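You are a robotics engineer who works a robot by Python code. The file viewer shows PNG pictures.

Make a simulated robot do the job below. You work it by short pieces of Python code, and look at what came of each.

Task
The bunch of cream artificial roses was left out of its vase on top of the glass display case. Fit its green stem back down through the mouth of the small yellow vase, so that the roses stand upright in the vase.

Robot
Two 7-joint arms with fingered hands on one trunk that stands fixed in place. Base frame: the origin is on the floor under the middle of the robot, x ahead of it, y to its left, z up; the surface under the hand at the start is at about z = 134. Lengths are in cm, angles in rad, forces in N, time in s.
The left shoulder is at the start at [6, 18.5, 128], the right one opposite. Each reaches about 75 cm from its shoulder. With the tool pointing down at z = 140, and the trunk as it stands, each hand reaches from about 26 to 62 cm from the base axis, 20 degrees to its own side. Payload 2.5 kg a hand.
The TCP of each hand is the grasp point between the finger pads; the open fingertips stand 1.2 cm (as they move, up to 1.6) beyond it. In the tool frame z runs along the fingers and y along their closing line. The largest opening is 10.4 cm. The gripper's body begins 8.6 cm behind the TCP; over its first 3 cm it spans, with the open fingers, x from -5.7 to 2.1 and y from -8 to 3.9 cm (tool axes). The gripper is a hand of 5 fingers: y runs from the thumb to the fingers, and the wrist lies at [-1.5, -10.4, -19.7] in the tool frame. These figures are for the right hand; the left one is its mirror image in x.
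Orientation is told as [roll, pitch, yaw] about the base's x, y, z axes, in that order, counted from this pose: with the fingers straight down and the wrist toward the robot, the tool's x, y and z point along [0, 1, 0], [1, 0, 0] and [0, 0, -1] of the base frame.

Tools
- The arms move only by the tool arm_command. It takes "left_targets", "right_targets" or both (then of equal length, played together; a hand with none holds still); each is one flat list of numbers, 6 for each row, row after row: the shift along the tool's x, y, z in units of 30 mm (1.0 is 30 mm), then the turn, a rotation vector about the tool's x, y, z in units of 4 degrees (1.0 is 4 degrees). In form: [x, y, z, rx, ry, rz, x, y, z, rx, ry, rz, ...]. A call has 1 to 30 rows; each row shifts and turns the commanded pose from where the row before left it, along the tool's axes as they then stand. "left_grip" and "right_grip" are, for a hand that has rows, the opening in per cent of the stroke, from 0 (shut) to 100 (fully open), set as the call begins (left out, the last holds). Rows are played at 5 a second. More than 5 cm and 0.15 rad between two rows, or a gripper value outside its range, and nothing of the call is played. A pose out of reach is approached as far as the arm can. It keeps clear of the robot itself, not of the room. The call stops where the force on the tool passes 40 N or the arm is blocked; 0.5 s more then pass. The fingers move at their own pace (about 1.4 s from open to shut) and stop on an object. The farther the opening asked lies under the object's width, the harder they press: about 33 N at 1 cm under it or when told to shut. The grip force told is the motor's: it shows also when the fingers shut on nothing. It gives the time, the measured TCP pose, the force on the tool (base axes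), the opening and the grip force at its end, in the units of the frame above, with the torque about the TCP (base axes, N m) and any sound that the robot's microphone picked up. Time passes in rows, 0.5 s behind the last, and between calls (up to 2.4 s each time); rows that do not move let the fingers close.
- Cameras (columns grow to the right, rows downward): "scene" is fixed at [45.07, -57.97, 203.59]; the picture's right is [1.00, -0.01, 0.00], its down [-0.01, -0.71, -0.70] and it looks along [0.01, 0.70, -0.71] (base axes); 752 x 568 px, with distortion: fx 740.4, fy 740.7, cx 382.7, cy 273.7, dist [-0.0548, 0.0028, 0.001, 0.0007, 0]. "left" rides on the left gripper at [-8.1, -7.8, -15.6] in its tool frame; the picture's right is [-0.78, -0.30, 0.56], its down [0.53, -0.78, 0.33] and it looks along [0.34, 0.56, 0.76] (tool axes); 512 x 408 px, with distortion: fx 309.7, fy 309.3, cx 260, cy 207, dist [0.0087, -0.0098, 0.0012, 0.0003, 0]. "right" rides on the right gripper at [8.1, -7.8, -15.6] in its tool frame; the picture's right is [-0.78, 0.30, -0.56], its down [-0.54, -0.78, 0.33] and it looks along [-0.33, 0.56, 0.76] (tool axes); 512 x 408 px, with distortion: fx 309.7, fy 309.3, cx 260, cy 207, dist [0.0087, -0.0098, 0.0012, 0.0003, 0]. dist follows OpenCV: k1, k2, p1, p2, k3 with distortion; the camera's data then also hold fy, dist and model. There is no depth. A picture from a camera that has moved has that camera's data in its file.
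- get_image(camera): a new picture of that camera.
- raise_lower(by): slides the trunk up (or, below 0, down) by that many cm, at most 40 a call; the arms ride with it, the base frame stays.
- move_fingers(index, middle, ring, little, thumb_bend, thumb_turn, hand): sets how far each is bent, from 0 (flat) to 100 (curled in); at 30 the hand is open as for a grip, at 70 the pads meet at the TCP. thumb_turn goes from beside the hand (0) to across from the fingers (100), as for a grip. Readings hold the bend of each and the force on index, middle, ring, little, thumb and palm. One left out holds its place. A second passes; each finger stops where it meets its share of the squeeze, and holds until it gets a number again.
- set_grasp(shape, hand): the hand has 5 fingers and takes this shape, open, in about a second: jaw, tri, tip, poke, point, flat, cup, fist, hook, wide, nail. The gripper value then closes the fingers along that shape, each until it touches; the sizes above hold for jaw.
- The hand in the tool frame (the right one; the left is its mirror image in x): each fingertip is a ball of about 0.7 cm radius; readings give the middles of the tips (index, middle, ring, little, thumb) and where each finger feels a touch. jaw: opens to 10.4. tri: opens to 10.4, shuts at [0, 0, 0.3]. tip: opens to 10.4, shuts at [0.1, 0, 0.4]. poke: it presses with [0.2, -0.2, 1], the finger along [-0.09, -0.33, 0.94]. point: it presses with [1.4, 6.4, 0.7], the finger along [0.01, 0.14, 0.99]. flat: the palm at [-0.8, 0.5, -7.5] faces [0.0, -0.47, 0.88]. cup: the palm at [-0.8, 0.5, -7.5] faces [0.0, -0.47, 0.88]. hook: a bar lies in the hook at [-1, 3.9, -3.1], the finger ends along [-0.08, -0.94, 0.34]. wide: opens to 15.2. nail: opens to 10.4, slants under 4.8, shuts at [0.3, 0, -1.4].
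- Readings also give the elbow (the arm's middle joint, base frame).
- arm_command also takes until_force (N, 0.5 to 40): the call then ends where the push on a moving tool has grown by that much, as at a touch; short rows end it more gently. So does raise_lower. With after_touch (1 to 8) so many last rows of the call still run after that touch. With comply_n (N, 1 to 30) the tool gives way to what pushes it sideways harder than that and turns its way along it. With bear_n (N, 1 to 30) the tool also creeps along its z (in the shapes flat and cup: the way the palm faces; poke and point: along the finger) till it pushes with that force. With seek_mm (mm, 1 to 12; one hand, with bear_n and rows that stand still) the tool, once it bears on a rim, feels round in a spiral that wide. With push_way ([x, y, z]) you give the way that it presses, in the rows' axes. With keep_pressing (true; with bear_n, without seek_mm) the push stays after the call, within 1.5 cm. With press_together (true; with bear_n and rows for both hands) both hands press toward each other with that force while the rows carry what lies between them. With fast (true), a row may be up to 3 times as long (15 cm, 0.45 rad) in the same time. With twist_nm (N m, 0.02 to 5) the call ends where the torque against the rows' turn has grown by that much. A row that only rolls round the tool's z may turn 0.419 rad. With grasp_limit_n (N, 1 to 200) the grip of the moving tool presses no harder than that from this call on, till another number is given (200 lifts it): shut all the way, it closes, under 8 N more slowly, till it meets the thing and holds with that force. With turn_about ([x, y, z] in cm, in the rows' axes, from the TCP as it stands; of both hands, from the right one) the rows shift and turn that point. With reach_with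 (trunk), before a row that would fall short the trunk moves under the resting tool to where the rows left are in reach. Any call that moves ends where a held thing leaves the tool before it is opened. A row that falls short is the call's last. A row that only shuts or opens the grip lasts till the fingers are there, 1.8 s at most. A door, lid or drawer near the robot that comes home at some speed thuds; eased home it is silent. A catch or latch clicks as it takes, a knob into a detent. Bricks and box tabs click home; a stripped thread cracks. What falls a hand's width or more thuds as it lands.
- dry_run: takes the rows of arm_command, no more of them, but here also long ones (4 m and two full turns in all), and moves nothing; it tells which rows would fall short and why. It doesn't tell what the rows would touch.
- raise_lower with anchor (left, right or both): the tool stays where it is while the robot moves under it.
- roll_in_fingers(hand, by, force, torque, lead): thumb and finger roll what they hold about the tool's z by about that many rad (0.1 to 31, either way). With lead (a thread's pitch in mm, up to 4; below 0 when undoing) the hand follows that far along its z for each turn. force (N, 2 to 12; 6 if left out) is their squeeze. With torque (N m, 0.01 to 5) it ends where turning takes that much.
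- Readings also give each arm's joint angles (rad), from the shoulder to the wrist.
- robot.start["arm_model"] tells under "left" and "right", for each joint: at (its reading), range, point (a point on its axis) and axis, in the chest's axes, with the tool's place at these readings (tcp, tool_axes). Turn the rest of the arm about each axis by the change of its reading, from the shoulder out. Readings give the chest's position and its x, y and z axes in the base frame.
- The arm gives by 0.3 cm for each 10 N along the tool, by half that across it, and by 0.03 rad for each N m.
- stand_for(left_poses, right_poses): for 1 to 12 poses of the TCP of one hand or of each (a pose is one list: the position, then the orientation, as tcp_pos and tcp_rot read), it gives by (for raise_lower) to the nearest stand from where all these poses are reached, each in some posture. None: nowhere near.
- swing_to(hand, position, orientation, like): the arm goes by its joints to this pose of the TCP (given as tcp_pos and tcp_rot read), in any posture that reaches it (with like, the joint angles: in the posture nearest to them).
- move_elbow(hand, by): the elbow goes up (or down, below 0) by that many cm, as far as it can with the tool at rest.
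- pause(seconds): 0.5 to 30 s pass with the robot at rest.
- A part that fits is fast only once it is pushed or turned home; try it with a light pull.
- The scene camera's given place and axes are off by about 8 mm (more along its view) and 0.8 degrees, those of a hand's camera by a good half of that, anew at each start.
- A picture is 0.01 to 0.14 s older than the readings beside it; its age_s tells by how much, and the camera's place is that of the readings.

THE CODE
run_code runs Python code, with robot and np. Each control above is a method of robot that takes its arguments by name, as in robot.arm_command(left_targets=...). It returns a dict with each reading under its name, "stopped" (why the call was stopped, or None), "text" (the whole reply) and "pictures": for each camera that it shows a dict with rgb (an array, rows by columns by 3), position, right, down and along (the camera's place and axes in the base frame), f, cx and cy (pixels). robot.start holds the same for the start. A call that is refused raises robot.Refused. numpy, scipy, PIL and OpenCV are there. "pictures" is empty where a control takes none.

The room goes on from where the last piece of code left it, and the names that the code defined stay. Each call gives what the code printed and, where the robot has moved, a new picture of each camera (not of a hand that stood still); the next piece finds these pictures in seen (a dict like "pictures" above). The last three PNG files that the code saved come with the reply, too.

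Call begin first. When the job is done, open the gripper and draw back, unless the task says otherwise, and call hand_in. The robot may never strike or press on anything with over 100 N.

Request:
begin()

```text
The code runs in /workdir/runs/start0.
clock: 0.0
left_tcp_pos: [31.24, 9.15, 153.37]
left_tcp_rot: [0.0, 0.002, 0.0]
left_contact_force: [-0.2, -0.2, -0.2]
left_ft_torque: [-0.02, -0.02, -0.01]
left_gripper_width: 10.33
left_gripper_force: 0.0
left_shape: jaw
left_bend: [30.0, 30.0, 30.0, 30.0, 30.0, 97.0]
left_finger forces: [0.0, 0.0, 0.1, 0.1, 0.1, 0.0]
left_fingertips: [[-0.59, 5.84, 0.36], [1.05, 5.91, 0.38], [2.82, 5.98, 0.0], [4.26, 5.76, -1.92], [0.01, -5.92, 0.24]]
left_joint angles: [2.866, 0.325, -1.632, 1.005, -1.105, 2.012, -2.374]
left_elbow: [13.21, 25.26, 153.25]
right_tcp_pos: [40.41, -25.85, 153.38]
right_tcp_rot: [0.002, 0.0, -0.001]
right_contact_force: [-0.5, 0.5, -0.5]
right_ft_torque: [0.01, 0.01, 0.02]
right_gripper_width: 10.39
right_gripper_force: 0.1
right_shape: jaw
right_bend: [30.0, 30.0, 30.0, 30.0, 30.0, 97.0]
right_finger forces: [0.1, 0.0, 0.0, 0.0, 0.1, 0.0]
right_fingertips: [[0.53, 5.85, 0.31], [-1.16, 5.9, 0.37], [-2.76, 5.86, -0.01], [-4.35, 5.72, -1.89], [-0.02, -5.9, 0.2]]
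right_joint angles: [2.66, 0.435, -1.559, 0.543, 1.613, -2.014, 0.122]
right_elbow: [17.58, -27.97, 150.5]
trunk travel left (down, up): [-83.5, 1.5]
chest position: [0.36, 0.02, 127.9]
chest axes: [[1.0, 0.0004, -0.0026], [-0.0004, 1.0, 0.0006], [0.0026, -0.0006, 1.0]]
at 0 s; pictures: scene, right, left
```

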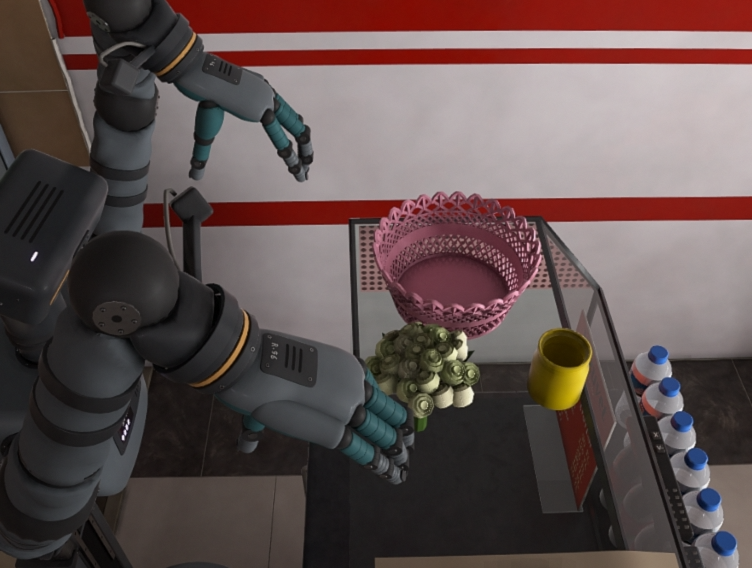

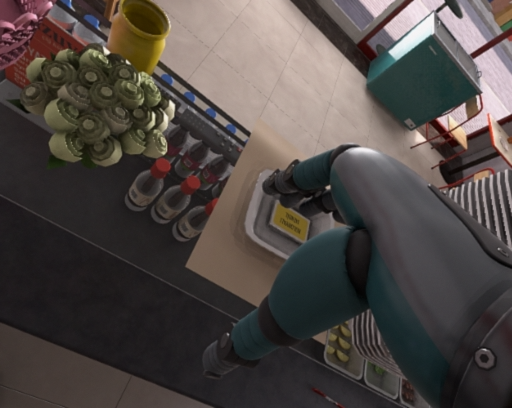

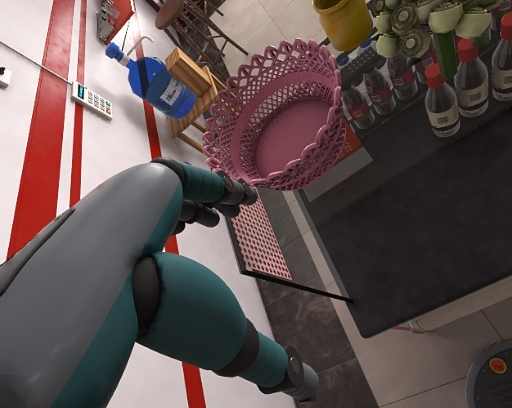

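```python
from PIL import Image
import cv2, json
S=robot.start
print(S.keys())
for k,p in S['pictures'].items():
    print(k,{a:(b if a!='rgb' else b.shape) for a,b in p.items()})
print(S['arm_model'])
def crop(p,box,scale,name):
    im=Image.fromarray(np.asarray(p['rgb']).astype(np.uint8)).crop(box)
    im=im.resize((int(im.width*scale),int(im.height*scale)),Image.LANCZOS); im.save(name)
P0=S['pictures']
crop(P0['scene'],(330,280,630,480),4,'a.png')
crop(P0['right'],(0,0,256,204),4,'b.png')
crop(P0['left'],(290,0,512,170),4,'c.png')
```

```text
dict_keys(['stopped', 'text', 'clock', 'left_tcp_pos', 'left_tcp_rot', 'left_contact_force', 'left_ft_torque', 'left_gripper_width', 'left_gripper_force', 'left_shape', 'left_bend', 'left_finger forces', 'left_fingertips', 'left_joint angles', 'left_elbow', 'right_tcp_pos', 'right_tcp_rot', 'right_contact_force', 'right_ft_torque', 'right_gripper_width', 'right_gripper_force', 'right_shape', 'right_bend', 'right_finger forces', 'right_fingertips', 'right_joint angles', 'right_elbow', 'trunk travel left (down, up)', 'chest position', 'chest axes', 'pictures', 'arm_model'])
scene {'position': array([ 45.07, -57.97, 203.59]), 'right': array([ 1.    , -0.0089,  0.    ]), 'down': array([-0.0064, -0.7118, -0.7024]), 'along': array([ 0.0063,  0.7023, -0.7118]), 'f': 740.4, 'cx': 382.7, 'cy': 273.7, 'fy': 740.7, 'dist': array([-0.0548,  0.0028,  0.001 ,  0.0007,  0.    ]), 'model': 'radial', 'age_s': 0.108, 'rgb': (568, 752, 3)}
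right {'position': array([ 32.61, -17.59, 169.06]), 'right': array([ 0.2965, -0.7768,  0.5556]), 'down': array([-0.7766, -0.5347, -0.3329]), 'along': array([ 0.5557, -0.3328, -0.7619]), 'f': 309.7, 'cx': 260.0, 'cy': 207.0, 'fy': 309.3, 'dist': array([ 0.0087, -0.0098,  0.0012,  0.0003,  0.    ]), 'model': 'radial', 'age_s': 0.108, 'rgb': (408, 512, 3)}
left {'position': array([ 23.25,   1.16, 168.88]), 'right': array([-0.2956, -0.7759, -0.5573]), 'down': array([-0.7776,  0.5343, -0.3315]), 'along': array([ 0.555 ,  0.3354, -0.7612]), 'f': 309.7, 'cx': 260.0, 'cy': 207.0, 'fy': 309.3, 'dist': array([ 0.0087, -0.0098,  0.0012,  0.0003,  0.    ]), 'model': 'radial', 'age_s': 0.105, 'rgb': (408, 512, 3)}
{'left': {'at': [2.86601, 0.32446, -1.63188, 1.00514, -1.10514, 2.01271, -2.37365], 'range': [[-1.15192, 2.96706], [-0.40143, 2.56563], [-2.56563, 2.56563], [0.03491, 2.51327], [-2.86234, 2.86234], [-2.00713, 2.00713], [-3.00197, 3.00197]], 'point': [[5.67, 12.56, 0.0], [5.67, 18.58, 0.0], [7.74, 21.17, 7.39], [12.85, 25.31, 25.22], [15.24, 21.75, 32.44], [19.73, 10.87, 45.18], [23.06, 10.87, 40.8]], 'axis': [[0.0, -1.0, 0.0006], [-0.963, 0.0002, 0.2695], [-0.2555, -0.3194, -0.9125], [0.956, 0.0576, -0.2878], [-0.2589, 0.6274, -0.7344], [0.5528, 0.7198, 0.42], [-0.6053, 0.0003, 0.796]], 'slides': [False, False, False, False, False, False, False], 'tcp': [30.26, 9.36, 25.5], 'tool_axes': [[-0.0004, 1.0, -0.0007], [1.0, 0.0004, 0.0043], [0.0043, -0.0007, -1.0]]}, 'right': {'at': [2.65918, 0.43389, -1.5584, 0.54297, 1.61251, -2.01376, 0.12182], 'range': [[-1.15192, 2.96706], [-0.40143, 2.56563], [-2.56563, 2.56563], [0.03491, 2.51327], [-2.86234, 2.86234], [-2.00713, 2.00713], [-3.00197, 3.00197]], 'point': [[5.67, -12.4, 0.02], [5.67, -18.42, 0.02], [9.06, -21.82, 6.54], [17.34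, -27.95, 22.52], [21.16, -29.04, 29.92], [29.02, -27.14, 45.26], [32.35, -27.14, 40.89]], 'axis': [[0.0, -1.0, 0.0006], [0.8871, -0.0003, -0.4616], [0.4188, -0.42, 0.8051], [-0.8894, -0.0109, 0.4569], [0.4532, 0.1094, 0.8847], [0.0967, -0.9926, 0.0732], [0.6064, 0.0005, -0.7951]], 'slides': [False, False, False, False, False, False, False], 'tcp': [39.57, -25.63, 25.6], 'tool_axes': [[-0.0001, 1.0, 0.0005], [1.0, 0.0001, 0.0058], [0.0058, 0.0005, -1.0]]}}
at 0 s; pictures: a.png, b.png, c.png
```

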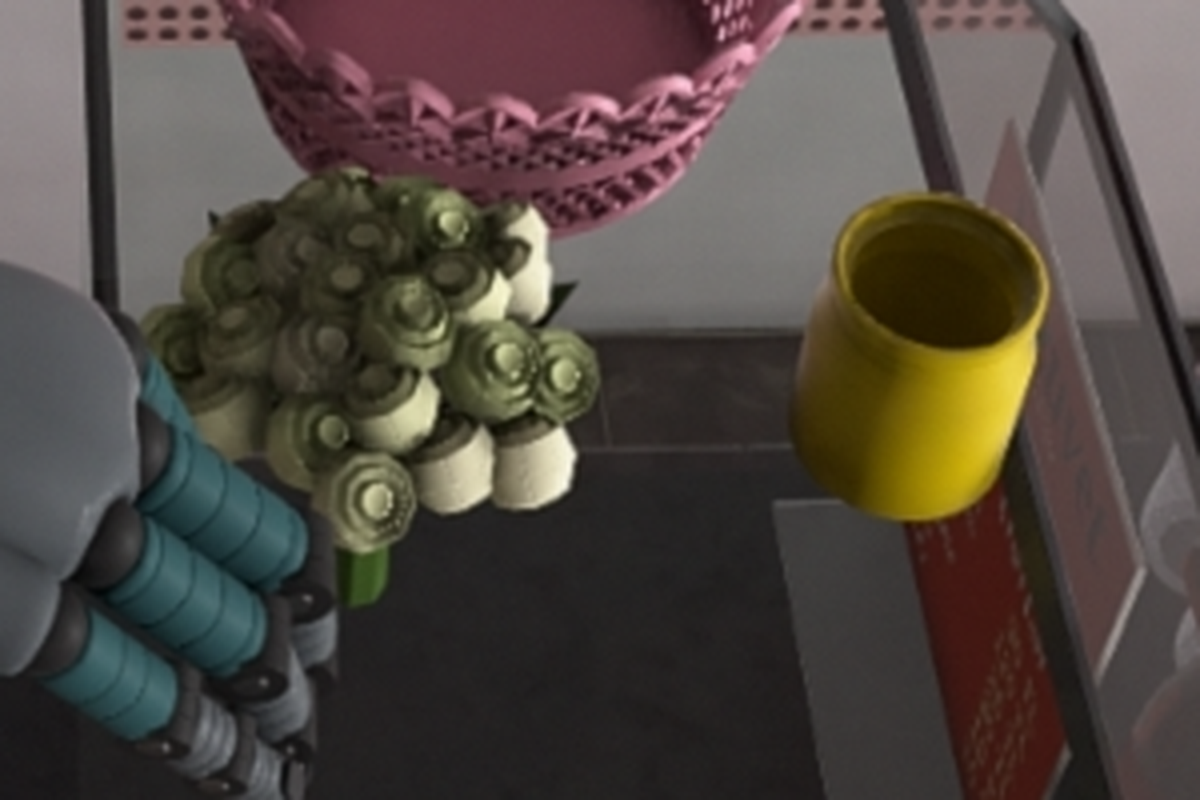

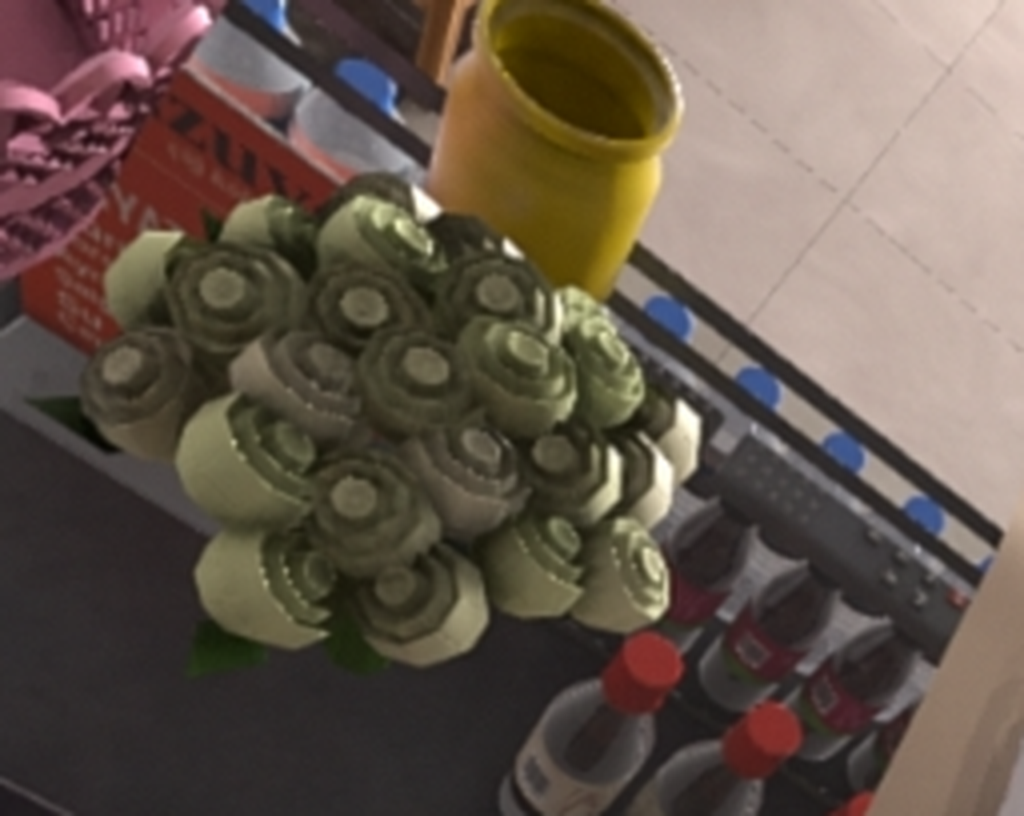

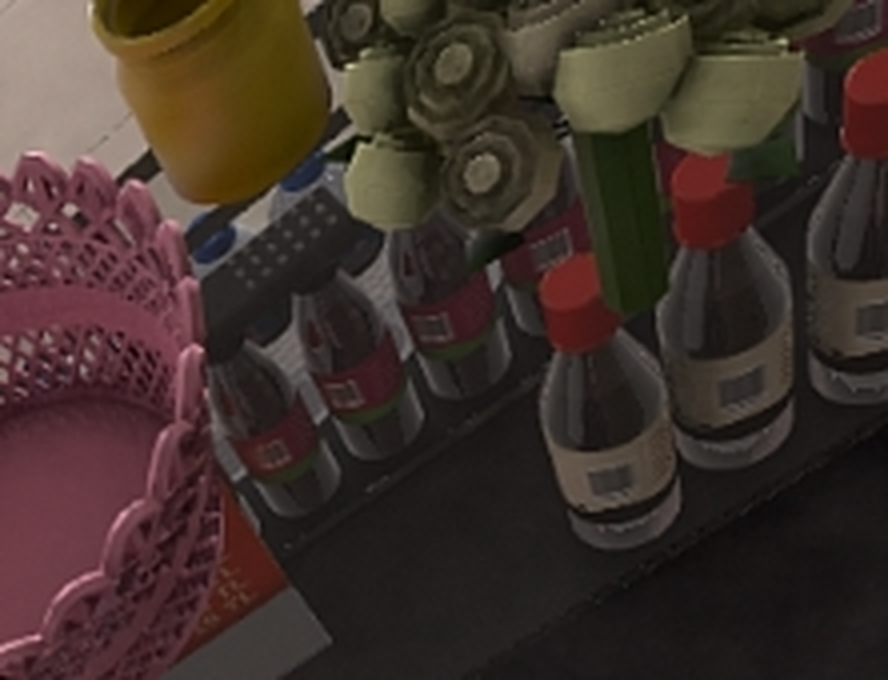

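```python
from scipy.spatial.transform import Rotation as Rot
def Kof(p): return np.array([[p['f'],0,p['cx']],[0,p.get('fy',p['f']),p['cy']],[0,0,1.]])
def Rof(p): return np.array([p['right'],p['down'],p['along']],float)
def ray(p,u,v):
    q=cv2.undistortPoints(np.array([[[u,v]]],float),Kof(p),np.array(p['dist'],float))[0,0]
    d=Rof(p).T@np.array([q[0],q[1],1.]); return np.array(p['position'],float),d/np.linalg.norm(d)
def proj(p,X):
    X=np.atleast_2d(np.array(X,float)); c=(X-np.array(p['position']))@Rof(p).T
    uv,_=cv2.projectPoints(c,np.zeros(3),np.zeros(3),Kof(p),np.array(p['dist'],float)); return uv[:,0,:]
def onz(p,u,v,z):
    o,d=ray(p,u,v); return o+d*(z-o[2])/d[2]
def tri(*obs):
    A=np.zeros((3,3));b=np.zeros(3);rs=[]
    for p,u,v in obs:
        o,d=ray(p,u,v);M=np.eye(3)-np.outer(d,d);A+=M;b+=M@o;rs.append((o,M))
    X=np.linalg.solve(A,b); return X.round(2),[round(float(np.linalg.norm(M@(X-o))),2) for o,M in rs]
sc,rr,ll=P0['scene'],P0['right'],P0['left']
print('stem end',tri((sc,330+362/4,280+600/4),(ll,290+635/4,305/4)))
print('vase mouth',tri((sc,330+940/4,280+272/4),(rr,580/4,70/4)))
for z in (134,136,138): print(z,onz(sc,330+362/4,280+600/4,z),onz(ll,290+635/4,305/4,z))
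print('vase bottom',onz(sc,330+900/4,280+450/4,134),onz(ll,290+250/4,150/4,134))
for uv in [(351,218),(540,218),(358,330),(600,290)]: print(uv,onz(sc,*uv,134))
```

```text
stem end (array([ 49.72, -12.52, 132.72]), [0.04, 0.04])
vase mouth (array([ 65.28,  -7.75, 141.63]), [0.37, 0.37])
134 [ 49.60589457 -13.36986048 134.        ] [ 48.82198199 -12.01753792 134.        ]
136 [ 49.47553405 -14.65165785 136.        ] [ 47.35569862 -11.26194515 136.        ]
138 [ 49.34517352 -15.93345522 138.        ] [ 45.88941525 -10.50635238 138.        ]
vase bottom [ 65.21740912  -8.55595028 134.        ] [ 65.01482419  -7.67498868 134.        ]
(351, 218) [ 41.26122894  21.89621879 134.        ]
(540, 218) [ 68.2837162   21.68717532 134.        ]
(358, 330) [ 42.56351786   1.00553328 134.        ]
(600, 290) [ 73.85833288   7.48107056 134.        ]
at 0 s; pictures: none, as the robot has not moved
```

```python
R0=np.array([[0,1,0],[1,0,0],[0,0,-1.]]).T
def R_from_rpy(r): return Rot.from_euler('xyz',r).as_matrix()@R0
def rpy_from_R(R): return Rot.from_matrix(R@R0.T).as_euler('xyz')
last=dict(S)
def upd(r):
    last.update({k:v for k,v in r.items() if k!='pictures'}); return r
def pose(h): return np.array(last[h+'_tcp_pos'],float),R_from_rpy(last[h+'_tcp_rot'])
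def rows_to(p0,Ra,p1,Rb,step=2.0,astep=0.1,nmin=1):
    rv=Rot.from_matrix(Ra.T@Rb).as_rotvec()
    n=max(nmin,int(np.ceil(np.linalg.norm(p1-p0)/step)),int(np.ceil(np.linalg.norm(rv)/astep)))
    rows=[];R=Ra.copy();d=(p1-p0)/n;dr=rv/n
    for i in range(n):
        rows.append(list(R.T@d/3.0)+list(dr/np.radians(4))); R=R@Rot.from_rotvec(dr).as_matrix()
    return rows
def flat(rows): return [float(x) for r in rows for x in r]
def show(r,h):
    print('t',r.get('clock'),'stop',r.get('stopped'),'|',{k[len(h)+1:]:r[k] for k in r if k.startswith(h+'_') and k[len(h)+1:] in('tcp_pos','tcp_rot','contact_force','ft_torque','gripper_width','gripper_force','finger forces','joint angles','elbow')})
def move(h,p1,Rb=None,step=2.0,astep=0.1,quiet=False,**kw):
    p0,Ra=pose(h)
    if Rb is None: Rb=Ra
    rows=rows_to(p0,Ra,np.array(p1,float),Rb,step,astep)
    for i in range(0,len(rows),30):
        r=upd(robot.arm_command(**{h+'_targets':flat(rows[i:i+30])},**kw))
        if r['stopped']: break
    if not quiet: show(r,h)
    return r
def dry(h,p1,Rb=None):
    p0,Ra=pose(h)
    if Rb is None: Rb=Ra
    rows=rows_to(p0,Ra,np.array(p1,float),Rb,4,0.14)
    r=robot.dry_run(**{h+'_targets':flat(rows)}); print(r['text']); return r
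# flower centres seen in scene and right
def s4(u,v): return (sc,330+u/4,280+v/4)
def r4(u,v): return (rr,u/4,v/4)
for a,b in [((375,497),(645,567)),((332,430),(562,540)),((425,308),(527,350)),((345,275),(425,368)),((365,237),(365,305)),((325,345),(480,448)),((450,225),(405,232)),((447,272),(497,292)),((510,355),(612,352))]:
    print(tri(s4(*a),r4(*b)))
dry('right',[33,-33,153.4])
```

```text
(array([ 49.61, -17.09, 144.86]), [0.42, 0.42])
(array([ 48.63, -15.47, 145.35]), [0.42, 0.42])
(array([ 50.91, -12.96, 146.98]), [0.47, 0.47])
(array([ 49.01, -11.9 , 146.98]), [0.48, 0.48])
(array([ 49.59, -10.41, 146.73]), [0.54, 0.54])
(array([ 48.56, -13.47, 146.33]), [0.58, 0.58])
(array([ 51.74,  -9.94, 146.66]), [0.57, 0.57])
(array([ 51.5 , -11.93, 147.16]), [0.51, 0.51])
(array([ 52.9 , -14.  , 146.34]), [0.39, 0.39])
every row is in reach
right fingertips at the last pose, as now bent (base frame): [[38.6, -32.3, 153.1], [38.7, -34.0, 153.0], [38.7, -35.7, 153.4], [38.5, -37.2, 155.3], [26.9, -32.9, 153.2]]
at 0 s; pictures: scene
```

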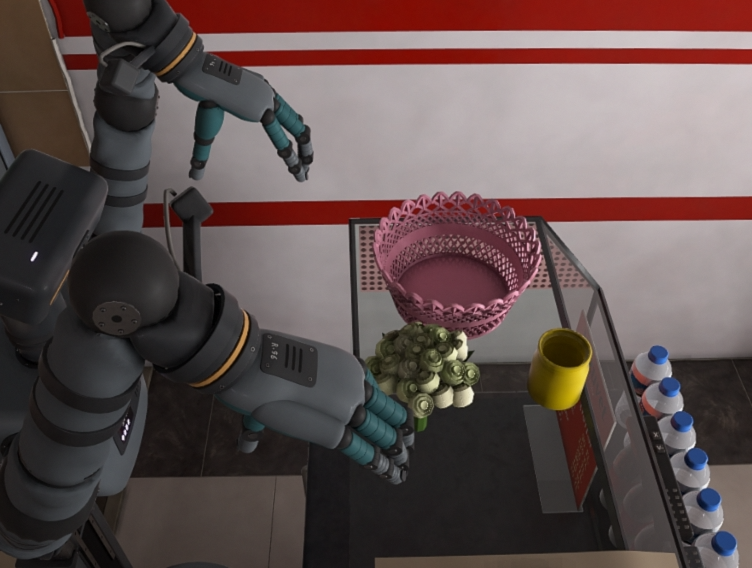

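```python
def Rside(psi,tilt=0,roll=0):
    psi=np.radians(psi);t=np.radians(tilt)
    z=np.array([np.cos(psi)*np.cos(t),np.sin(psi)*np.cos(t),-np.sin(t)]);y=np.array([np.sin(psi),-np.cos(psi),0]);x=np.cross(y,z)
    return np.array([x,y,z]).T@Rot.from_euler('z',np.radians(roll)).as_matrix()
for psi in (20,40,60,80):
    R=Rside(psi);rp=list(rpy_from_R(R))
    pre=np.array([49.7,-12.5,140])-12*R[:,2]
    r=robot.stand_for(right_poses=[list(pre)+rp,[49.7,-12.5,140]+rp,[49.7,-12.5,150]+rp,[65.2,-8,150]+rp,[65.2,-8,143]+rp])
    print(psi,np.round(rp,2),r['text'])
p0,Ra=pose('right')
for psi in (40,60):
    dry('right',[34,-28,150],Rside(psi))
```

```text
20 [ 1.57  0.   -1.22] by: -10.0
40 [ 1.57  0.   -0.87] by: -10.0
60 [ 1.57  0.   -0.52] by: 0.0
80 [ 1.57  0.   -0.17] by: None
every row is in reach
right fingertips at the last pose, as now bent (base frame): [[37.8, -32.1, 150.6], [37.9, -32.1, 148.9], [37.6, -32.4, 147.2], [36.0, -33.5, 145.7], [30.2, -23.2, 150.0]]
every row is in reach
right fingertips at the last pose, as now bent (base frame): [[39.0, -30.5, 150.6], [39.1, -30.5, 148.9], [38.9, -30.8, 147.2], [37.8, -32.4, 145.7], [28.8, -24.8, 149.9]]
at 0 s; pictures: scene
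```

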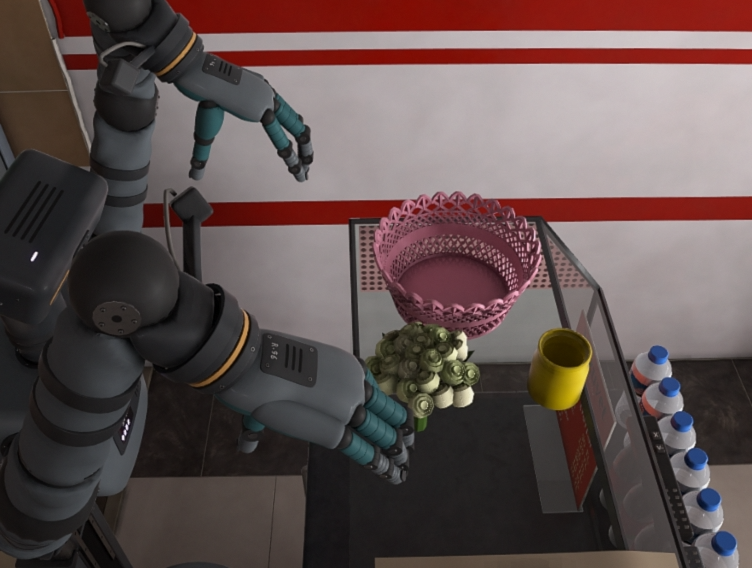

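```python
print(tri((sc,375,557),(rr,186,266)))
print(onz(rr,186,266,133.5),onz(rr,255,122,133.5),onz(sc,375,557,133.5),onz(sc,668,551,133.5))
print('tray',[onz(rr,u,v,134).round(1) for u,v in [(250,238),(262,172),(300,262)]])
AM=S['arm_model']
def fk(h,q,chest=None):
    m=AM[h];R=np.eye(3);t=np.zeros(3);pts=[]
    for i in range(7):
        p=np.array(m['point'][i]);a=np.array(m['axis'][i]);a=a/np.linalg.norm(a)
        pts.append(R@p+t)
        Ri=Rot.from_rotvec(a*(q[i]-m['at'][i])).as_matrix()
        t=R@(p-Ri@p)+t;R=R@Ri
    tcp=R@np.array(m['tcp'])+t;Rt=R@np.array(m['tool_axes']).T
    c=np.array(last['chest position']) if chest is None else np.array(chest);C=np.array(last['chest axes']).T
    return C@tcp+c,C@Rt,np.array(pts)@C.T+c
print(fk('right',last['right_joint angles']))
from scipy.optimize import least_squares
def ik(h,p,R,q0,chest=None,w=0.02):
    lo,hi=np.array(AM[h]['range']).T
    def f(q):
        a,B,_=fk(h,q,chest); return np.r_[a-p,20*Rot.from_matrix(R.T@B).as_rotvec(),w*(q-q0)]
    s=least_squares(f,np.clip(q0,lo+.01,hi-.01),bounds=(lo,hi)); return s.x,np.linalg.norm(f(s.x)[:6])
rng=np.random.default_rng(0)
lo,hi=np.array(AM['right']['range']).T
for p in ([49.7,-12.5,139.5],[65.2,-8,144]):
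  for i in range(8):
    q,e=ik('right',np.array(p),Rside(50),rng.uniform(lo,hi))
    if e<.2: print(p,q.round(2),fk('right',q)[2][[3,5,6]].round(0).tolist())
```

```text
(array([ 44.9 , -27.07, 133.16]), [0.36, 0.36])
[ 45.12077347 -26.84041144 133.5       ] [ 72.62180718 -26.65789093 133.5       ] [ 44.58866146 -27.41412442 133.5       ] [ 73.34642938 -27.27050452 133.5       ]
tray [array([ 52.8, -33.2, 134. ]), array([ 64. , -31.1, 134. ]), array([ 53.9, -42.3, 134. ])]
(array([ 39.97895371, -25.65270434, 153.39306262]), array([[ 2.11479438e-04,  1.00001422e+00,  3.47675125e-03],
       [ 9.99998131e-01, -2.17492710e-04,  2.11340146e-03],
       [ 2.11366625e-03,  3.47601274e-03, -1.00001223e+00]]), array([[  6.035012  , -12.377744  , 127.897818  ],
       [  6.03742296, -18.397744  , 127.89420599],
       [  9.4386473 , -21.80845572, 134.40279094],
       [ 17.74747232, -27.96469214, 150.35780552],
       [ 21.58187588, -29.0665848 , 157.74862345],
       [ 29.47415542, -27.19120618, 173.07513708],
       [ 32.79400489, -27.18517427, 168.6973999 ]]))
[49.7, -12.5, 139.5] [ 0.9  -0.04  0.13  2.3  -2.86  1.65 -1.68] [[28.0, -18.0, 113.0], [29.0, -21.0, 138.0], [34.0, -20.0, 138.0]]
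[49.7, -12.5, 139.5] [ 0.9  -0.04  0.13  2.3  -2.86  1.65 -1.68] [[28.0, -18.0, 113.0], [29.0, -21.0, 138.0], [34.0, -20.0, 138.0]]
[49.7, -12.5, 139.5] [-0.95  1.96  1.34  2.3   0.49 -0.88  3.  ] [[16.0, -43.0, 134.0], [29.0, -21.0, 138.0], [34.0, -20.0, 138.0]]
[49.7, -12.5, 139.5] [ 1.14  0.96 -0.57  2.3  -2.58  1.17 -0.7 ] [[22.0, -40.0, 122.0], [29.0, -21.0, 138.0], [34.0, -20.0, 138.0]]
[49.7, -12.5, 139.5] [-1.04  1.95  1.44  2.3  -2.64  0.9  -0.18] [[16.0, -43.0, 134.0], [29.0, -21.0, 138.0], [34.0, -20.0, 138.0]]
[49.7, -12.5, 139.5] [ 0.9   0.46 -0.13  2.3  -2.66  1.45 -1.19] [[26.0, -30.0, 114.0], [29.0, -21.0, 138.0], [34.0, -20.0, 138.0]]
[49.7, -12.5, 139.5] [ 1.82  1.19 -1.39  2.3  -2.61  0.95 -0.3 ] [[17.0, -43.0, 131.0], [29.0, -21.0, 138.0], [34.0, -20.0, 138.0]]
[65.2, -8, 144] [-0.85  2.55  1.01  1.5  -2.64  0.5   0.09] [[24.0, -32.0, 143.0], [45.0, -16.0, 143.0], [50.0, -15.0, 142.0]]
[65.2, -8, 144] [ 1.28 -0.4   0.41  1.5  -0.04 -1.17  1.08] [[31.0, -9.0, 122.0], [45.0, -16.0, 143.0], [50.0, -15.0, 142.0]]
[65.2, -8, 144] [ 1.84  0.67 -1.43  1.5  -2.55  0.71 -0.5 ] [[28.0, -34.0, 134.0], [45.0, -16.0, 142.0], [50.0, -15.0, 142.0]]
[65.2, -8, 144] [ 2.13  0.65 -1.86  1.5  -2.57  0.58 -0.17] [[26.0, -33.0, 139.0], [45.0, -16.0, 143.0], [50.0, -15.0, 142.0]]
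[65.2, -8, 144] [-0.82  2.57  0.97  1.5  -2.66  0.48  0.15] [[24.0, -32.0, 143.0], [45.0, -16.0, 143.0], [50.0, -15.0, 142.0]]
[65.2, -8, 144] [ 1.23  0.12 -0.21  1.5   0.29 -1.1   1.68] [[32.0, -21.0, 121.0], [45.0, -16.0, 143.0], [50.0, -15.0, 142.0]]
[65.2, -8, 144] [ 1.59  0.6  -1.04  1.5  -2.59  0.83 -0.77] [[29.0, -32.0, 129.0], [45.0, -16.0, 142.0], [50.0, -15.0, 142.0]]
at 0 s; pictures: none, as the robot has not moved
```

```python
r=move('right',[36,-28,153.4])
r=move('right',[36,-28,151],Rside(50),astep=0.08)
print(fk('right',last['right_joint angles'])[2].round(1))
```

```text
t 1.8 stop None | {'tcp_pos': [35.72, -27.98, 153.47], 'tcp_rot': [0.002, 0.0, -0.001], 'contact_force': [0.2, -0.5, 0.8], 'ft_torque': [-0.04, -0.01, 0.0], 'gripper_width': 10.39, 'gripper_force': 0.2, 'finger forces': [0.1, 0.0, 0.1, 0.0, 0.0, 0.0], 'joint angles': [2.822, 0.581, -1.773, 0.766, 1.827, -2.023, 0.192], 'elbow': [13.8, -31.63, 150.61]}
t 6.7 stop None | {'tcp_pos': [36.0, -27.9, 150.98], 'tcp_rot': [1.573, -0.004, -0.696], 'contact_force': [-0.4, 0.3, -0.4], 'ft_torque': [0.02, -0.02, 0.01], 'gripper_width': 10.39, 'gripper_force': 0.0, 'finger forces': [0.0, 0.0, 0.0, 0.0, 0.1, 0.0], 'joint angles': [2.536, 1.662, -1.377, 2.115, 1.621, -1.093, 1.965], 'elbow': [5.17, -45.55, 127.94]}
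[[  5.8 -12.6 127.9]
 [  5.8 -18.7 127.9]
 [  5.4 -26.7 127.2]
 [  5.2 -45.7 127.6]
 [  8.5 -43.9 135.1]
 [ 14.9 -36.3 149.4]
 [ 20.2 -35.1 149.4]]
at 7 s; pictures: scene, right
```

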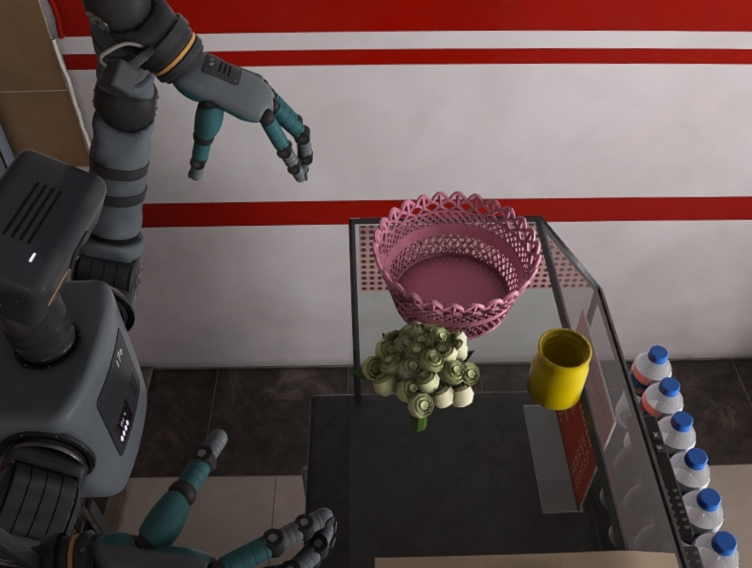

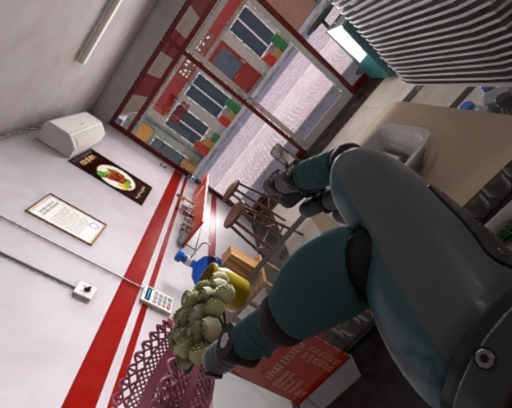

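```python
def camtool(h):
    p=P0[h];t=np.array(S[h+'_tcp_pos']);R=R_from_rpy(S[h+'_tcp_rot'])
    return R.T@(p['position']-t),Rof(p)@R
CT={h:camtool(h) for h in('left','right')}
def vcam(h,t,R):
    o,M=CT[h];M=M@R.T;p=dict(P0[h]);p.update(position=np.array(t)+R@o,right=M[0],down=M[1],along=M[2]);return p
T=[[49.7,-12.5,133.3],[49.7,-12.5,147],[65.2,-8,133.3],[65.2,-8,141.6]]
for psi in (35,45,55):
  for tilt in (10,20):
    c=vcam('right',[43,-27,145.5],Rside(psi,tilt,-90));print(psi,tilt,c['position'].round(1),proj(c,T).round().tolist())
r=dry('right',[43,-27,148],Rside(45,12,-90))
```

```text
35 10 [ 24.5 -29.8 140.5] [[19.0, 368.0], [125.0, 215.0], [84.0, 353.0], [123.0, 289.0]]
35 20 [ 24.  -30.2 143.5] [[45.0, 330.0], [140.0, 193.0], [108.0, 310.0], [144.0, 255.0]]
45 10 [ 25.3 -33.  140.5] [[54.0, 376.0], [147.0, 230.0], [122.0, 368.0], [157.0, 305.0]]
45 20 [ 24.8 -33.4 143.5] [[76.0, 338.0], [162.0, 208.0], [143.0, 326.0], [175.0, 272.0]]
55 10 [ 26.6 -36.  140.5] [[86.0, 385.0], [169.0, 244.0], [159.0, 384.0], [190.0, 321.0]]
55 20 [ 26.2 -36.5 143.5] [[105.0, 346.0], [183.0, 221.0], [175.0, 342.0], [205.0, 288.0]]
right hand would fall short: row 12 (row 12: joint 1, 5 at its end (1 is at the shoulder); short by 0.8 cm and 0.14 rad; another posture of the arm reaches the last pose; with reach_with the robot looks for a place from which the rows are in reach)
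right fingertips at the last pose, as now bent (base frame): [[43.8, -25.6, 153.5], [45.0, -26.7, 153.6], [46.0, -28.2, 153.7], [45.7, -30.6, 153.9], [42.3, -27.8, 142.1]]
at 7 s; pictures: scene
```

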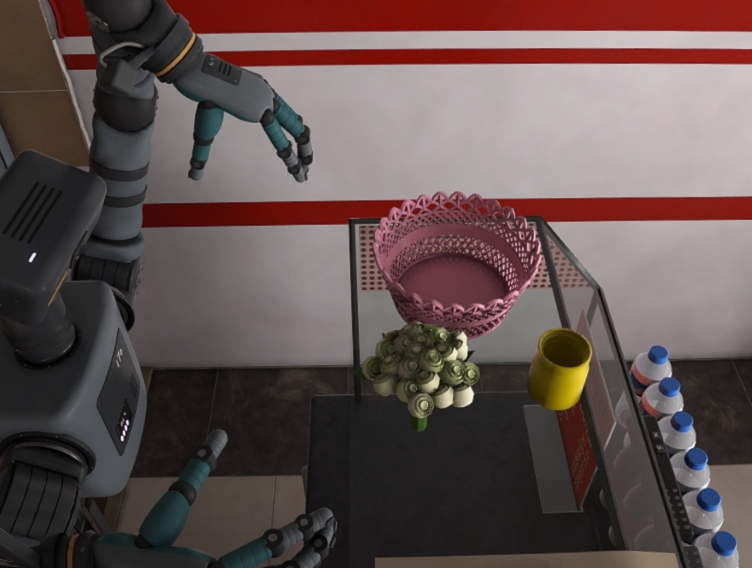

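```python
def sols(h,p,R,n=14,chest=None):
    lo,hi=np.array(AM[h]['range']).T;out=[]
    for i in range(n):
        q,e=ik(h,np.array(p,float),R,rng.uniform(lo,hi),chest)
        if e<.2: out.append(q)
    for q in sorted(out,key=lambda q:q[0]): print(q.round(2),'margin',np.minimum(q-lo,hi-q).min().round(2),fk(h,q,chest)[2][[3,5]].round(0).tolist())
    return out
o=sols('right',[43,-27,146],Rside(45,12,-90),20)
print()
o=sols('right',[40,-24,142],Rside(50,10,0),20)
```

```text
[-1.15  1.52  1.63  1.8   0.16  0.53  1.76] margin 0.0 [[6.0, -46.0, 128.0], [29.0, -43.0, 140.0]]
[-0.63  1.51  1.13  1.8   0.09  0.52  1.83] margin 0.52 [[7.0, -46.0, 128.0], [29.0, -43.0, 140.0]]
[ 0.25  1.4   0.38  1.8   2.86 -0.54 -1.02] margin 0.0 [[9.0, -45.0, 125.0], [29.0, -43.0, 140.0]]
[ 0.29  2.16 -0.36  1.8  -1.93 -0.96 -2.11] margin 0.4 [[3.0, -41.0, 142.0], [29.0, -43.0, 140.0]]
[ 0.4   2.01 -0.32  1.8   1.02  0.8   1.13] margin 0.56 [[3.0, -43.0, 139.0], [29.0, -43.0, 140.0]]
[ 0.57  1.13  0.32  1.8  -0.86  0.7   2.56] margin 0.45 [[13.0, -43.0, 120.0], [29.0, -43.0, 140.0]]
[ 0.65  1.01  0.35  1.8   2.11 -0.81 -0.48] margin 0.71 [[16.0, -42.0, 118.0], [29.0, -43.0, 140.0]]
[ 0.76  0.85  0.41  1.8   1.91 -0.98 -0.38] margin 0.71 [[19.0, -39.0, 117.0], [29.0, -43.0, 140.0]]
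[ 0.93  0.6   0.54  1.8   1.65 -1.27 -0.31] margin 0.71 [[24.0, -35.0, 116.0], [29.0, -43.0, 140.0]]
[ 1.17  0.3   0.75  1.8   1.36 -1.65 -0.33] margin 0.35 [[30.0, -28.0, 119.0], [29.0, -43.0, 140.0]]
[ 1.24  1.65 -0.81  1.8   0.29  0.54  1.66] margin 0.71 [[6.0, -46.0, 129.0], [29.0, -43.0, 140.0]]
[ 1.42  1.64 -0.97  1.8   0.25  0.54  1.69] margin 0.71 [[6.0, -46.0, 129.0], [29.0, -43.0, 140.0]]
[ 1.45  0.07  1.    1.8  -2.1   2.01  2.67] margin 0.0 [[33.0, -22.0, 126.0], [29.0, -43.0, 140.0]]
[ 2.01  1.62 -1.53  1.8   0.16  0.53  1.77] margin 0.71 [[6.0, -46.0, 128.0], [29.0, -43.0, 140.0]]
[ 2.42  1.63 -1.93  1.8   0.1   0.52  1.81] margin 0.54 [[7.0, -46.0, 128.0], [29.0, -43.0, 140.0]]
[2.97 0.34 2.43 1.8  1.83 1.72 1.  ] margin 0.0 [[12.0, -29.0, 152.0], [29.0, -43.0, 140.0]]

[-0.22  1.46  1.12  2.3   1.4  -1.05  2.03] margin 0.21 [[6.0, -46.0, 126.0], [19.0, -32.0, 144.0]]
[-0.08  1.45  0.99  2.3   1.4  -1.07  2.03] margin 0.21 [[7.0, -46.0, 126.0], [19.0, -32.0, 144.0]]
[ 0.68  2.49 -0.39  2.3  -2.86 -0.05  0.44] margin 0.0 [[-6.0, -36.0, 145.0], [19.0, -32.0, 144.0]]
[ 0.69  2.47 -0.39  2.3   2.86 -0.05  0.98] margin 0.0 [[-6.0, -36.0, 145.0], [19.0, -32.0, 144.0]]
[ 0.79  2.28 -0.35  2.3   1.73 -0.23  2.04] margin 0.21 [[-5.0, -40.0, 141.0], [19.0, -32.0, 144.0]]
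[ 0.89  2.12 -0.34  2.3  -1.53  0.41 -1.04] margin 0.21 [[-4.0, -42.0, 138.0], [19.0, -32.0, 144.0]]
[ 1.06  0.66  0.39  2.3  -2.1   1.93 -1.42] margin 0.08 [[25.0, -36.0, 119.0], [19.0, -32.0, 144.0]]
[ 1.1   0.58  0.41  2.3   0.99 -2.01  1.67] margin 0.0 [[26.0, -34.0, 119.0], [19.0, -32.0, 144.0]]
[ 1.1   0.58  0.41  2.3   0.99 -2.01  1.67] margin 0.0 [[26.0, -34.0, 119.0], [19.0, -32.0, 144.0]]
[ 2.    1.68 -1.16  2.3   1.43 -0.95  2.05] margin 0.21 [[4.0, -46.0, 128.0], [19.0, -32.0, 144.0]]
[ 2.08  1.68 -1.23  2.3   1.43 -0.96  2.05] margin 0.21 [[5.0, -46.0, 128.0], [19.0, -32.0, 144.0]]
[ 2.18  1.68 -1.32  2.3  -1.72  0.97 -1.09] margin 0.21 [[5.0, -46.0, 128.0], [19.0, -32.0, 144.0]]
[ 2.23  1.68 -1.37  2.3   1.42 -0.97  2.05] margin 0.21 [[5.0, -46.0, 128.0], [19.0, -32.0, 144.0]]
[ 2.3   1.67 -1.44  2.3  -1.72  0.98 -1.09] margin 0.21 [[5.0, -46.0, 127.0], [19.0, -32.0, 144.0]]
[ 2.41  1.67 -1.54  2.3  -1.72  0.99 -1.1 ] margin 0.21 [[5.0, -46.0, 127.0], [19.0, -32.0, 144.0]]
[ 2.73  1.68 -1.84  2.3   1.41 -1.03  2.04] margin 0.21 [[6.0, -46.0, 127.0], [19.0, -32.0, 144.0]]
[ 2.96 -0.4   2.06  2.3   1.86  1.43  2.62] margin 0.0 [[11.0, -10.0, 153.0], [19.0, -32.0, 144.0]]
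[ 2.96 -0.4   2.06  2.3   1.86  1.43  2.62] margin 0.0 [[11.0, -10.0, 153.0], [19.0, -32.0, 144.0]]
[ 2.97 -0.4   2.06  2.3   1.86  1.42  2.62] margin 0.0 [[11.0, -10.0, 153.0], [19.0, -32.0, 144.0]]
at 7 s; pictures: none, as the robot has not moved
```

```python
q0=np.array(last['right_joint angles'])
q1,e=ik('right',np.array([39,-31,150.]),Rside(45,12,-90),np.array([2.0,1.62,-1.53,1.9,0.16,0.53,1.77]));print(q1.round(2),e)
for s in np.linspace(0,1,8):
    a,B,pts=fk('right',q0+(q1-q0)*s);print(a.round(1),(a+B@np.array([0,-6,0])).round(1),(a+B@np.array([0,6,0])).round(1))
```

```text
[ 2.04  1.67 -1.36  1.69 -0.09  0.68  2.12] 3.8981850392885706e-05
[ 35.5 -27.9 150.9] [ 30.9 -24.1 150.9] [ 40.1 -31.7 151. ]
[ 37.  -31.9 156.1] [ 33.  -27.5 155. ] [ 40.9 -36.3 157.3]
[ 36.9 -34.8 160.1] [ 33.9 -30.2 157.8] [ 40.  -39.5 162.4]
[ 36.2 -36.1 162.5] [ 34.1 -31.7 159. ] [ 38.3 -40.5 165.9]
[ 35.7 -35.6 162.9] [ 34.6 -31.9 158.3] [ 36.9 -39.3 167.4]
[ 36.1 -33.9 161. ] [ 35.5 -31.4 155.6] [ 36.7 -36.4 166.4]
[ 37.3 -32.  156.7] [ 36.8 -31.1 150.7] [ 37.8 -32.9 162.6]
[ 39. -31. 150.] [ 38.1 -31.9 144.1] [ 39.9 -30.1 155.9]
at 7 s; pictures: none, as the robot has not moved
```

```python
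r=upd(robot.swing_to(hand='right',position=[39,-31,150.],orientation=[float(x) for x in rpy_from_R(Rside(45,12,-90))],like=[float(x) for x in q1]));show(r,'right')
r=move('right',[42,-27.5,145],Rside(45,12,-90))
V=[]
def snap(h):
    p=robot.get_image(camera=h)['pictures'][h];V.append(p);return p
def level(p,target,name,f=1200,W=900,H=700):
    o=np.array(p['position']);a=np.array(target,float)-o;a/=np.linalg.norm(a)
    rt=np.cross(a,[0,0,1.]);rt/=np.linalg.norm(rt);dn=np.cross(a,rt)
    u,v=np.meshgrid(np.arange(W),np.arange(H))
    D=a+((u-W/2)/f)[...,None]*rt+((v-H/2)/f)[...,None]*dn
    uv=proj(p,o+10*D.reshape(-1,3)).reshape(H,W,2).astype(np.float32)
    im=cv2.remap(np.asarray(p['rgb']).astype(np.uint8),uv[...,0],uv[...,1],cv2.INTER_CUBIC)
    im=(255*(im/255.)**0.75).astype(np.uint8)
    if name: Image.fromarray(im).save(name)
    return dict(position=o,right=rt,down=dn,along=a,f=f,fy=f,cx=W/2,cy=H/2,dist=np.zeros(5),rgb=im)
p1=snap('right');L1=level(p1,[53,-12,140],'a.png');print(p1['position'])
```

```text
t 9.7 stop None | {'tcp_pos': [38.88, -30.98, 149.94], 'tcp_rot': [0.018, -1.36, 0.767], 'contact_force': [-0.3, -0.2, 0.0], 'ft_torque': [0.07, -0.01, 0.0], 'gripper_width': 10.38, 'gripper_force': 0.1, 'finger forces': [0.0, 0.0, 0.0, 0.0, 0.1, 0.1], 'joint angles': [1.909, 1.693, -1.239, 1.707, -0.068, 0.679, 2.11], 'elbow': [4.54, -45.64, 128.1]}
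t 11.3 stop None | {'tcp_pos': [41.94, -27.46, 145.02], 'tcp_rot': [-0.002, -1.366, 0.787], 'contact_force': [-0.1, 0.2, -0.2], 'ft_torque': [-0.03, 0.03, -0.01], 'gripper_width': 10.38, 'gripper_force': 0.0, 'finger forces': [0.0, 0.0, 0.1, 0.1, 0.0, 0.0], 'joint angles': [1.88, 1.689, -1.428, 1.847, 0.227, 0.55, 1.702], 'elbow': [4.75, -45.8, 128.23]}
[ 24.44 -33.64 140.67]
at 11 s; pictures: scene, right, a.png
```

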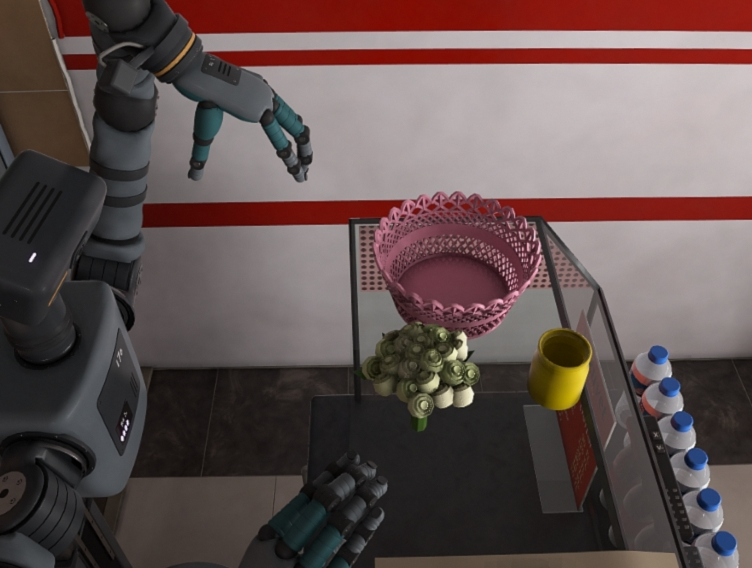

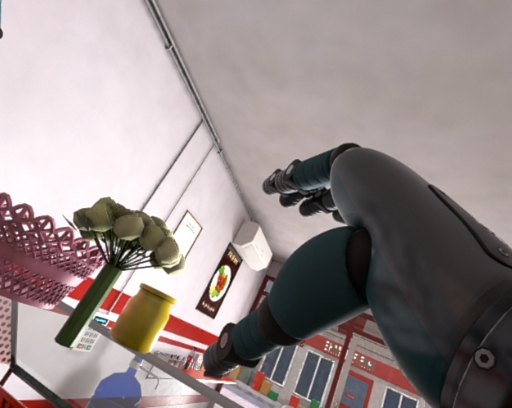

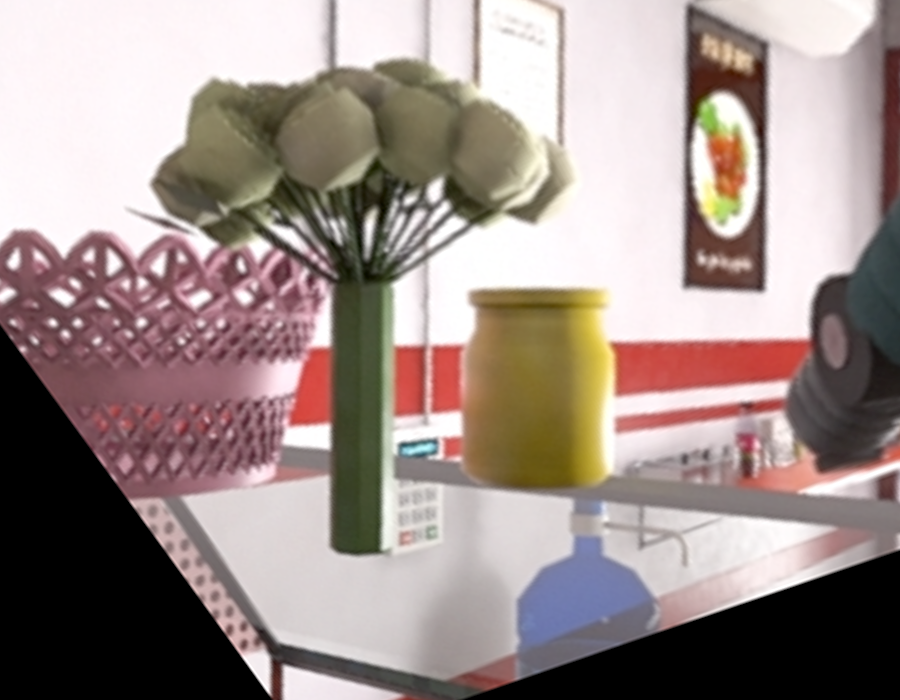

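```python
def atdist(p,u,v,xy):
    o,d=ray(p,u,v);n=np.array([xy[0]-o[0],xy[1]-o[1],0]);D=np.linalg.norm(n);n/=D
    return (o+d*D/(d@n)).round(2)
for nm,uv in dict(stem_bot=(361,548),stem_top=(362,282),L=(331,400),R=(393,400),leaf=(235,245),fl=(500,215),top=(400,60),hl=(152,185),hr=(577,180)).items(): print(nm,atdist(L1,*uv,(49.7,-12.5)))
for nm,uv in dict(bot=(540,478),top=(540,290),rl=(470,297),rr=(610,297),bl=(463,400),br=(616,400)).items(): print(nm,atdist(L1,*uv,(65.2,-8)))
scn=seen['scene'];crop(scn,(340,300,620,450),4,'a.png')
print(tri((L1,361,548),(sc,330+362/4,280+590/4)),tri((L1,361,548),(ll,290+635/4,298/4)))
print(tri((L1,540,290),(sc,330+940/4,280+272/4)),tri((L1,540,290),(rr,580/4,70/4)))
```

```text
stem_bot [ 49.15 -11.85 134.62]
stem_top [ 49.18 -11.88 141.92]
L [ 48.63 -11.22 138.69]
R [ 49.72 -12.52 138.68]
leaf [ 46.97  -9.23 142.92]
fl [ 51.61 -14.78 143.76]
top [ 49.85 -12.68 147.98]
hl [ 45.54  -7.53 144.53]
hr [ 52.97 -16.41 144.74]
bot [ 64.9   -7.52 134.64]
top [ 64.89  -7.51 142.17]
rl [ 63.4   -5.13 141.9 ]
rr [ 66.37  -9.86 141.89]
bl [ 63.25  -4.89 137.75]
br [ 66.5  -10.07 137.78]
(array([ 49.24, -12.6 , 134.38]), [0.69, 0.69]) (array([ 48.76, -12.04, 134.59]), [0.15, 0.15])
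(array([ 64.81,  -8.01, 141.97]), [0.42, 0.42]) (array([ 64.94,  -7.57, 142.2 ]), [0.08, 0.08])
at 11 s; pictures: a.png
```

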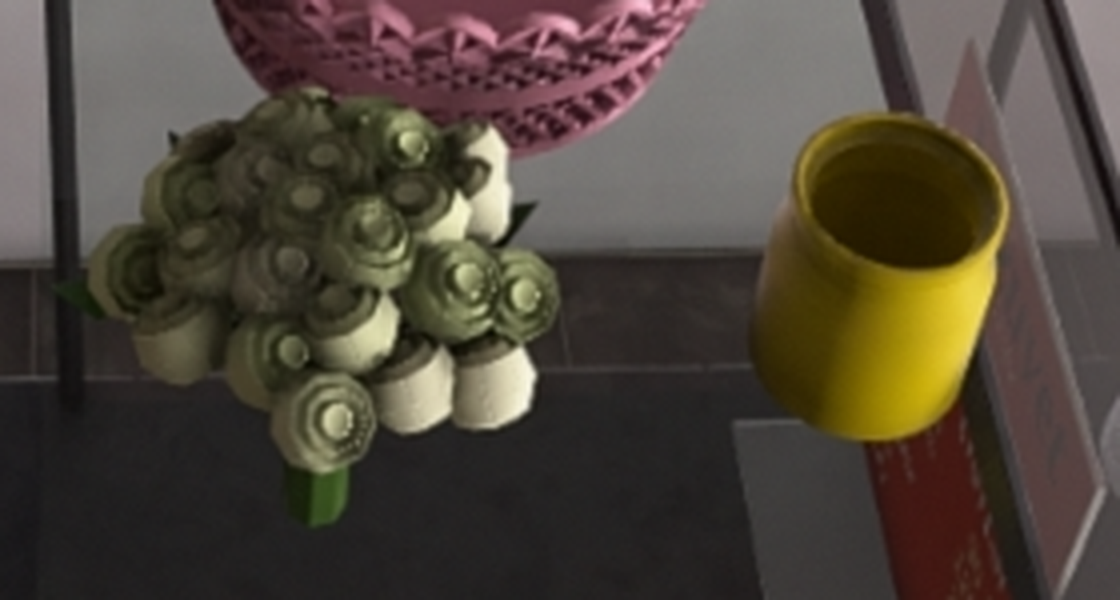

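```python
views=[dict(p=P0['right'],h='right',t=np.array(S['right_tcp_pos']),R=R_from_rpy(S['right_tcp_rot'])),dict(p=P0['left'],h='left',t=np.array(S['left_tcp_pos']),R=R_from_rpy(S['left_tcp_rot']))]
def addview(h,p=None):
    if p is None: p=snap(h)
    t,R=pose(h);views.append(dict(p=p,h=h,t=t,R=R));return p
addview('right',p1)
for tgt,R in [([47,-29,147],Rside(65,18,-90)),([52,-27,148],Rside(78,20,-90))]:
    c=vcam('right',tgt,R);print(c['position'].round(1),proj(c,T).round().tolist())
    dry('right',tgt,R)
```

```text
[ 32.2 -41.2 144.4] [[73.0, 361.0], [158.0, 230.0], [170.0, 366.0], [202.0, 307.0]]
every row is in reach
right fingertips at the last pose, as now bent (base frame): [[47.5, -26.9, 152.5], [49.1, -27.5, 152.5], [50.5, -28.5, 152.7], [51.1, -30.9, 153.1], [46.5, -30.6, 141.4]]
[ 40.3 -42.3 146. ] [[59.0, 373.0], [151.0, 231.0], [186.0, 387.0], [221.0, 322.0]]
right hand would fall short: row 5 (row 5: the arm is stretched; short by 1.6 cm and 0.087 rad; no clear posture reaches the last pose from here; it does with the tool turned by [0.332, -0.209, -0.349] rad about the base axes; with reach_with the robot looks for a place from which the rows are in reach)
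right fingertips at the last pose, as now bent (base frame): [[52.1, -24.7, 153.4], [53.8, -24.9, 153.4], [55.4, -25.6, 153.6], [56.4, -27.7, 154.1], [51.8, -28.9, 142.4]]
at 11 s; pictures: scene
```

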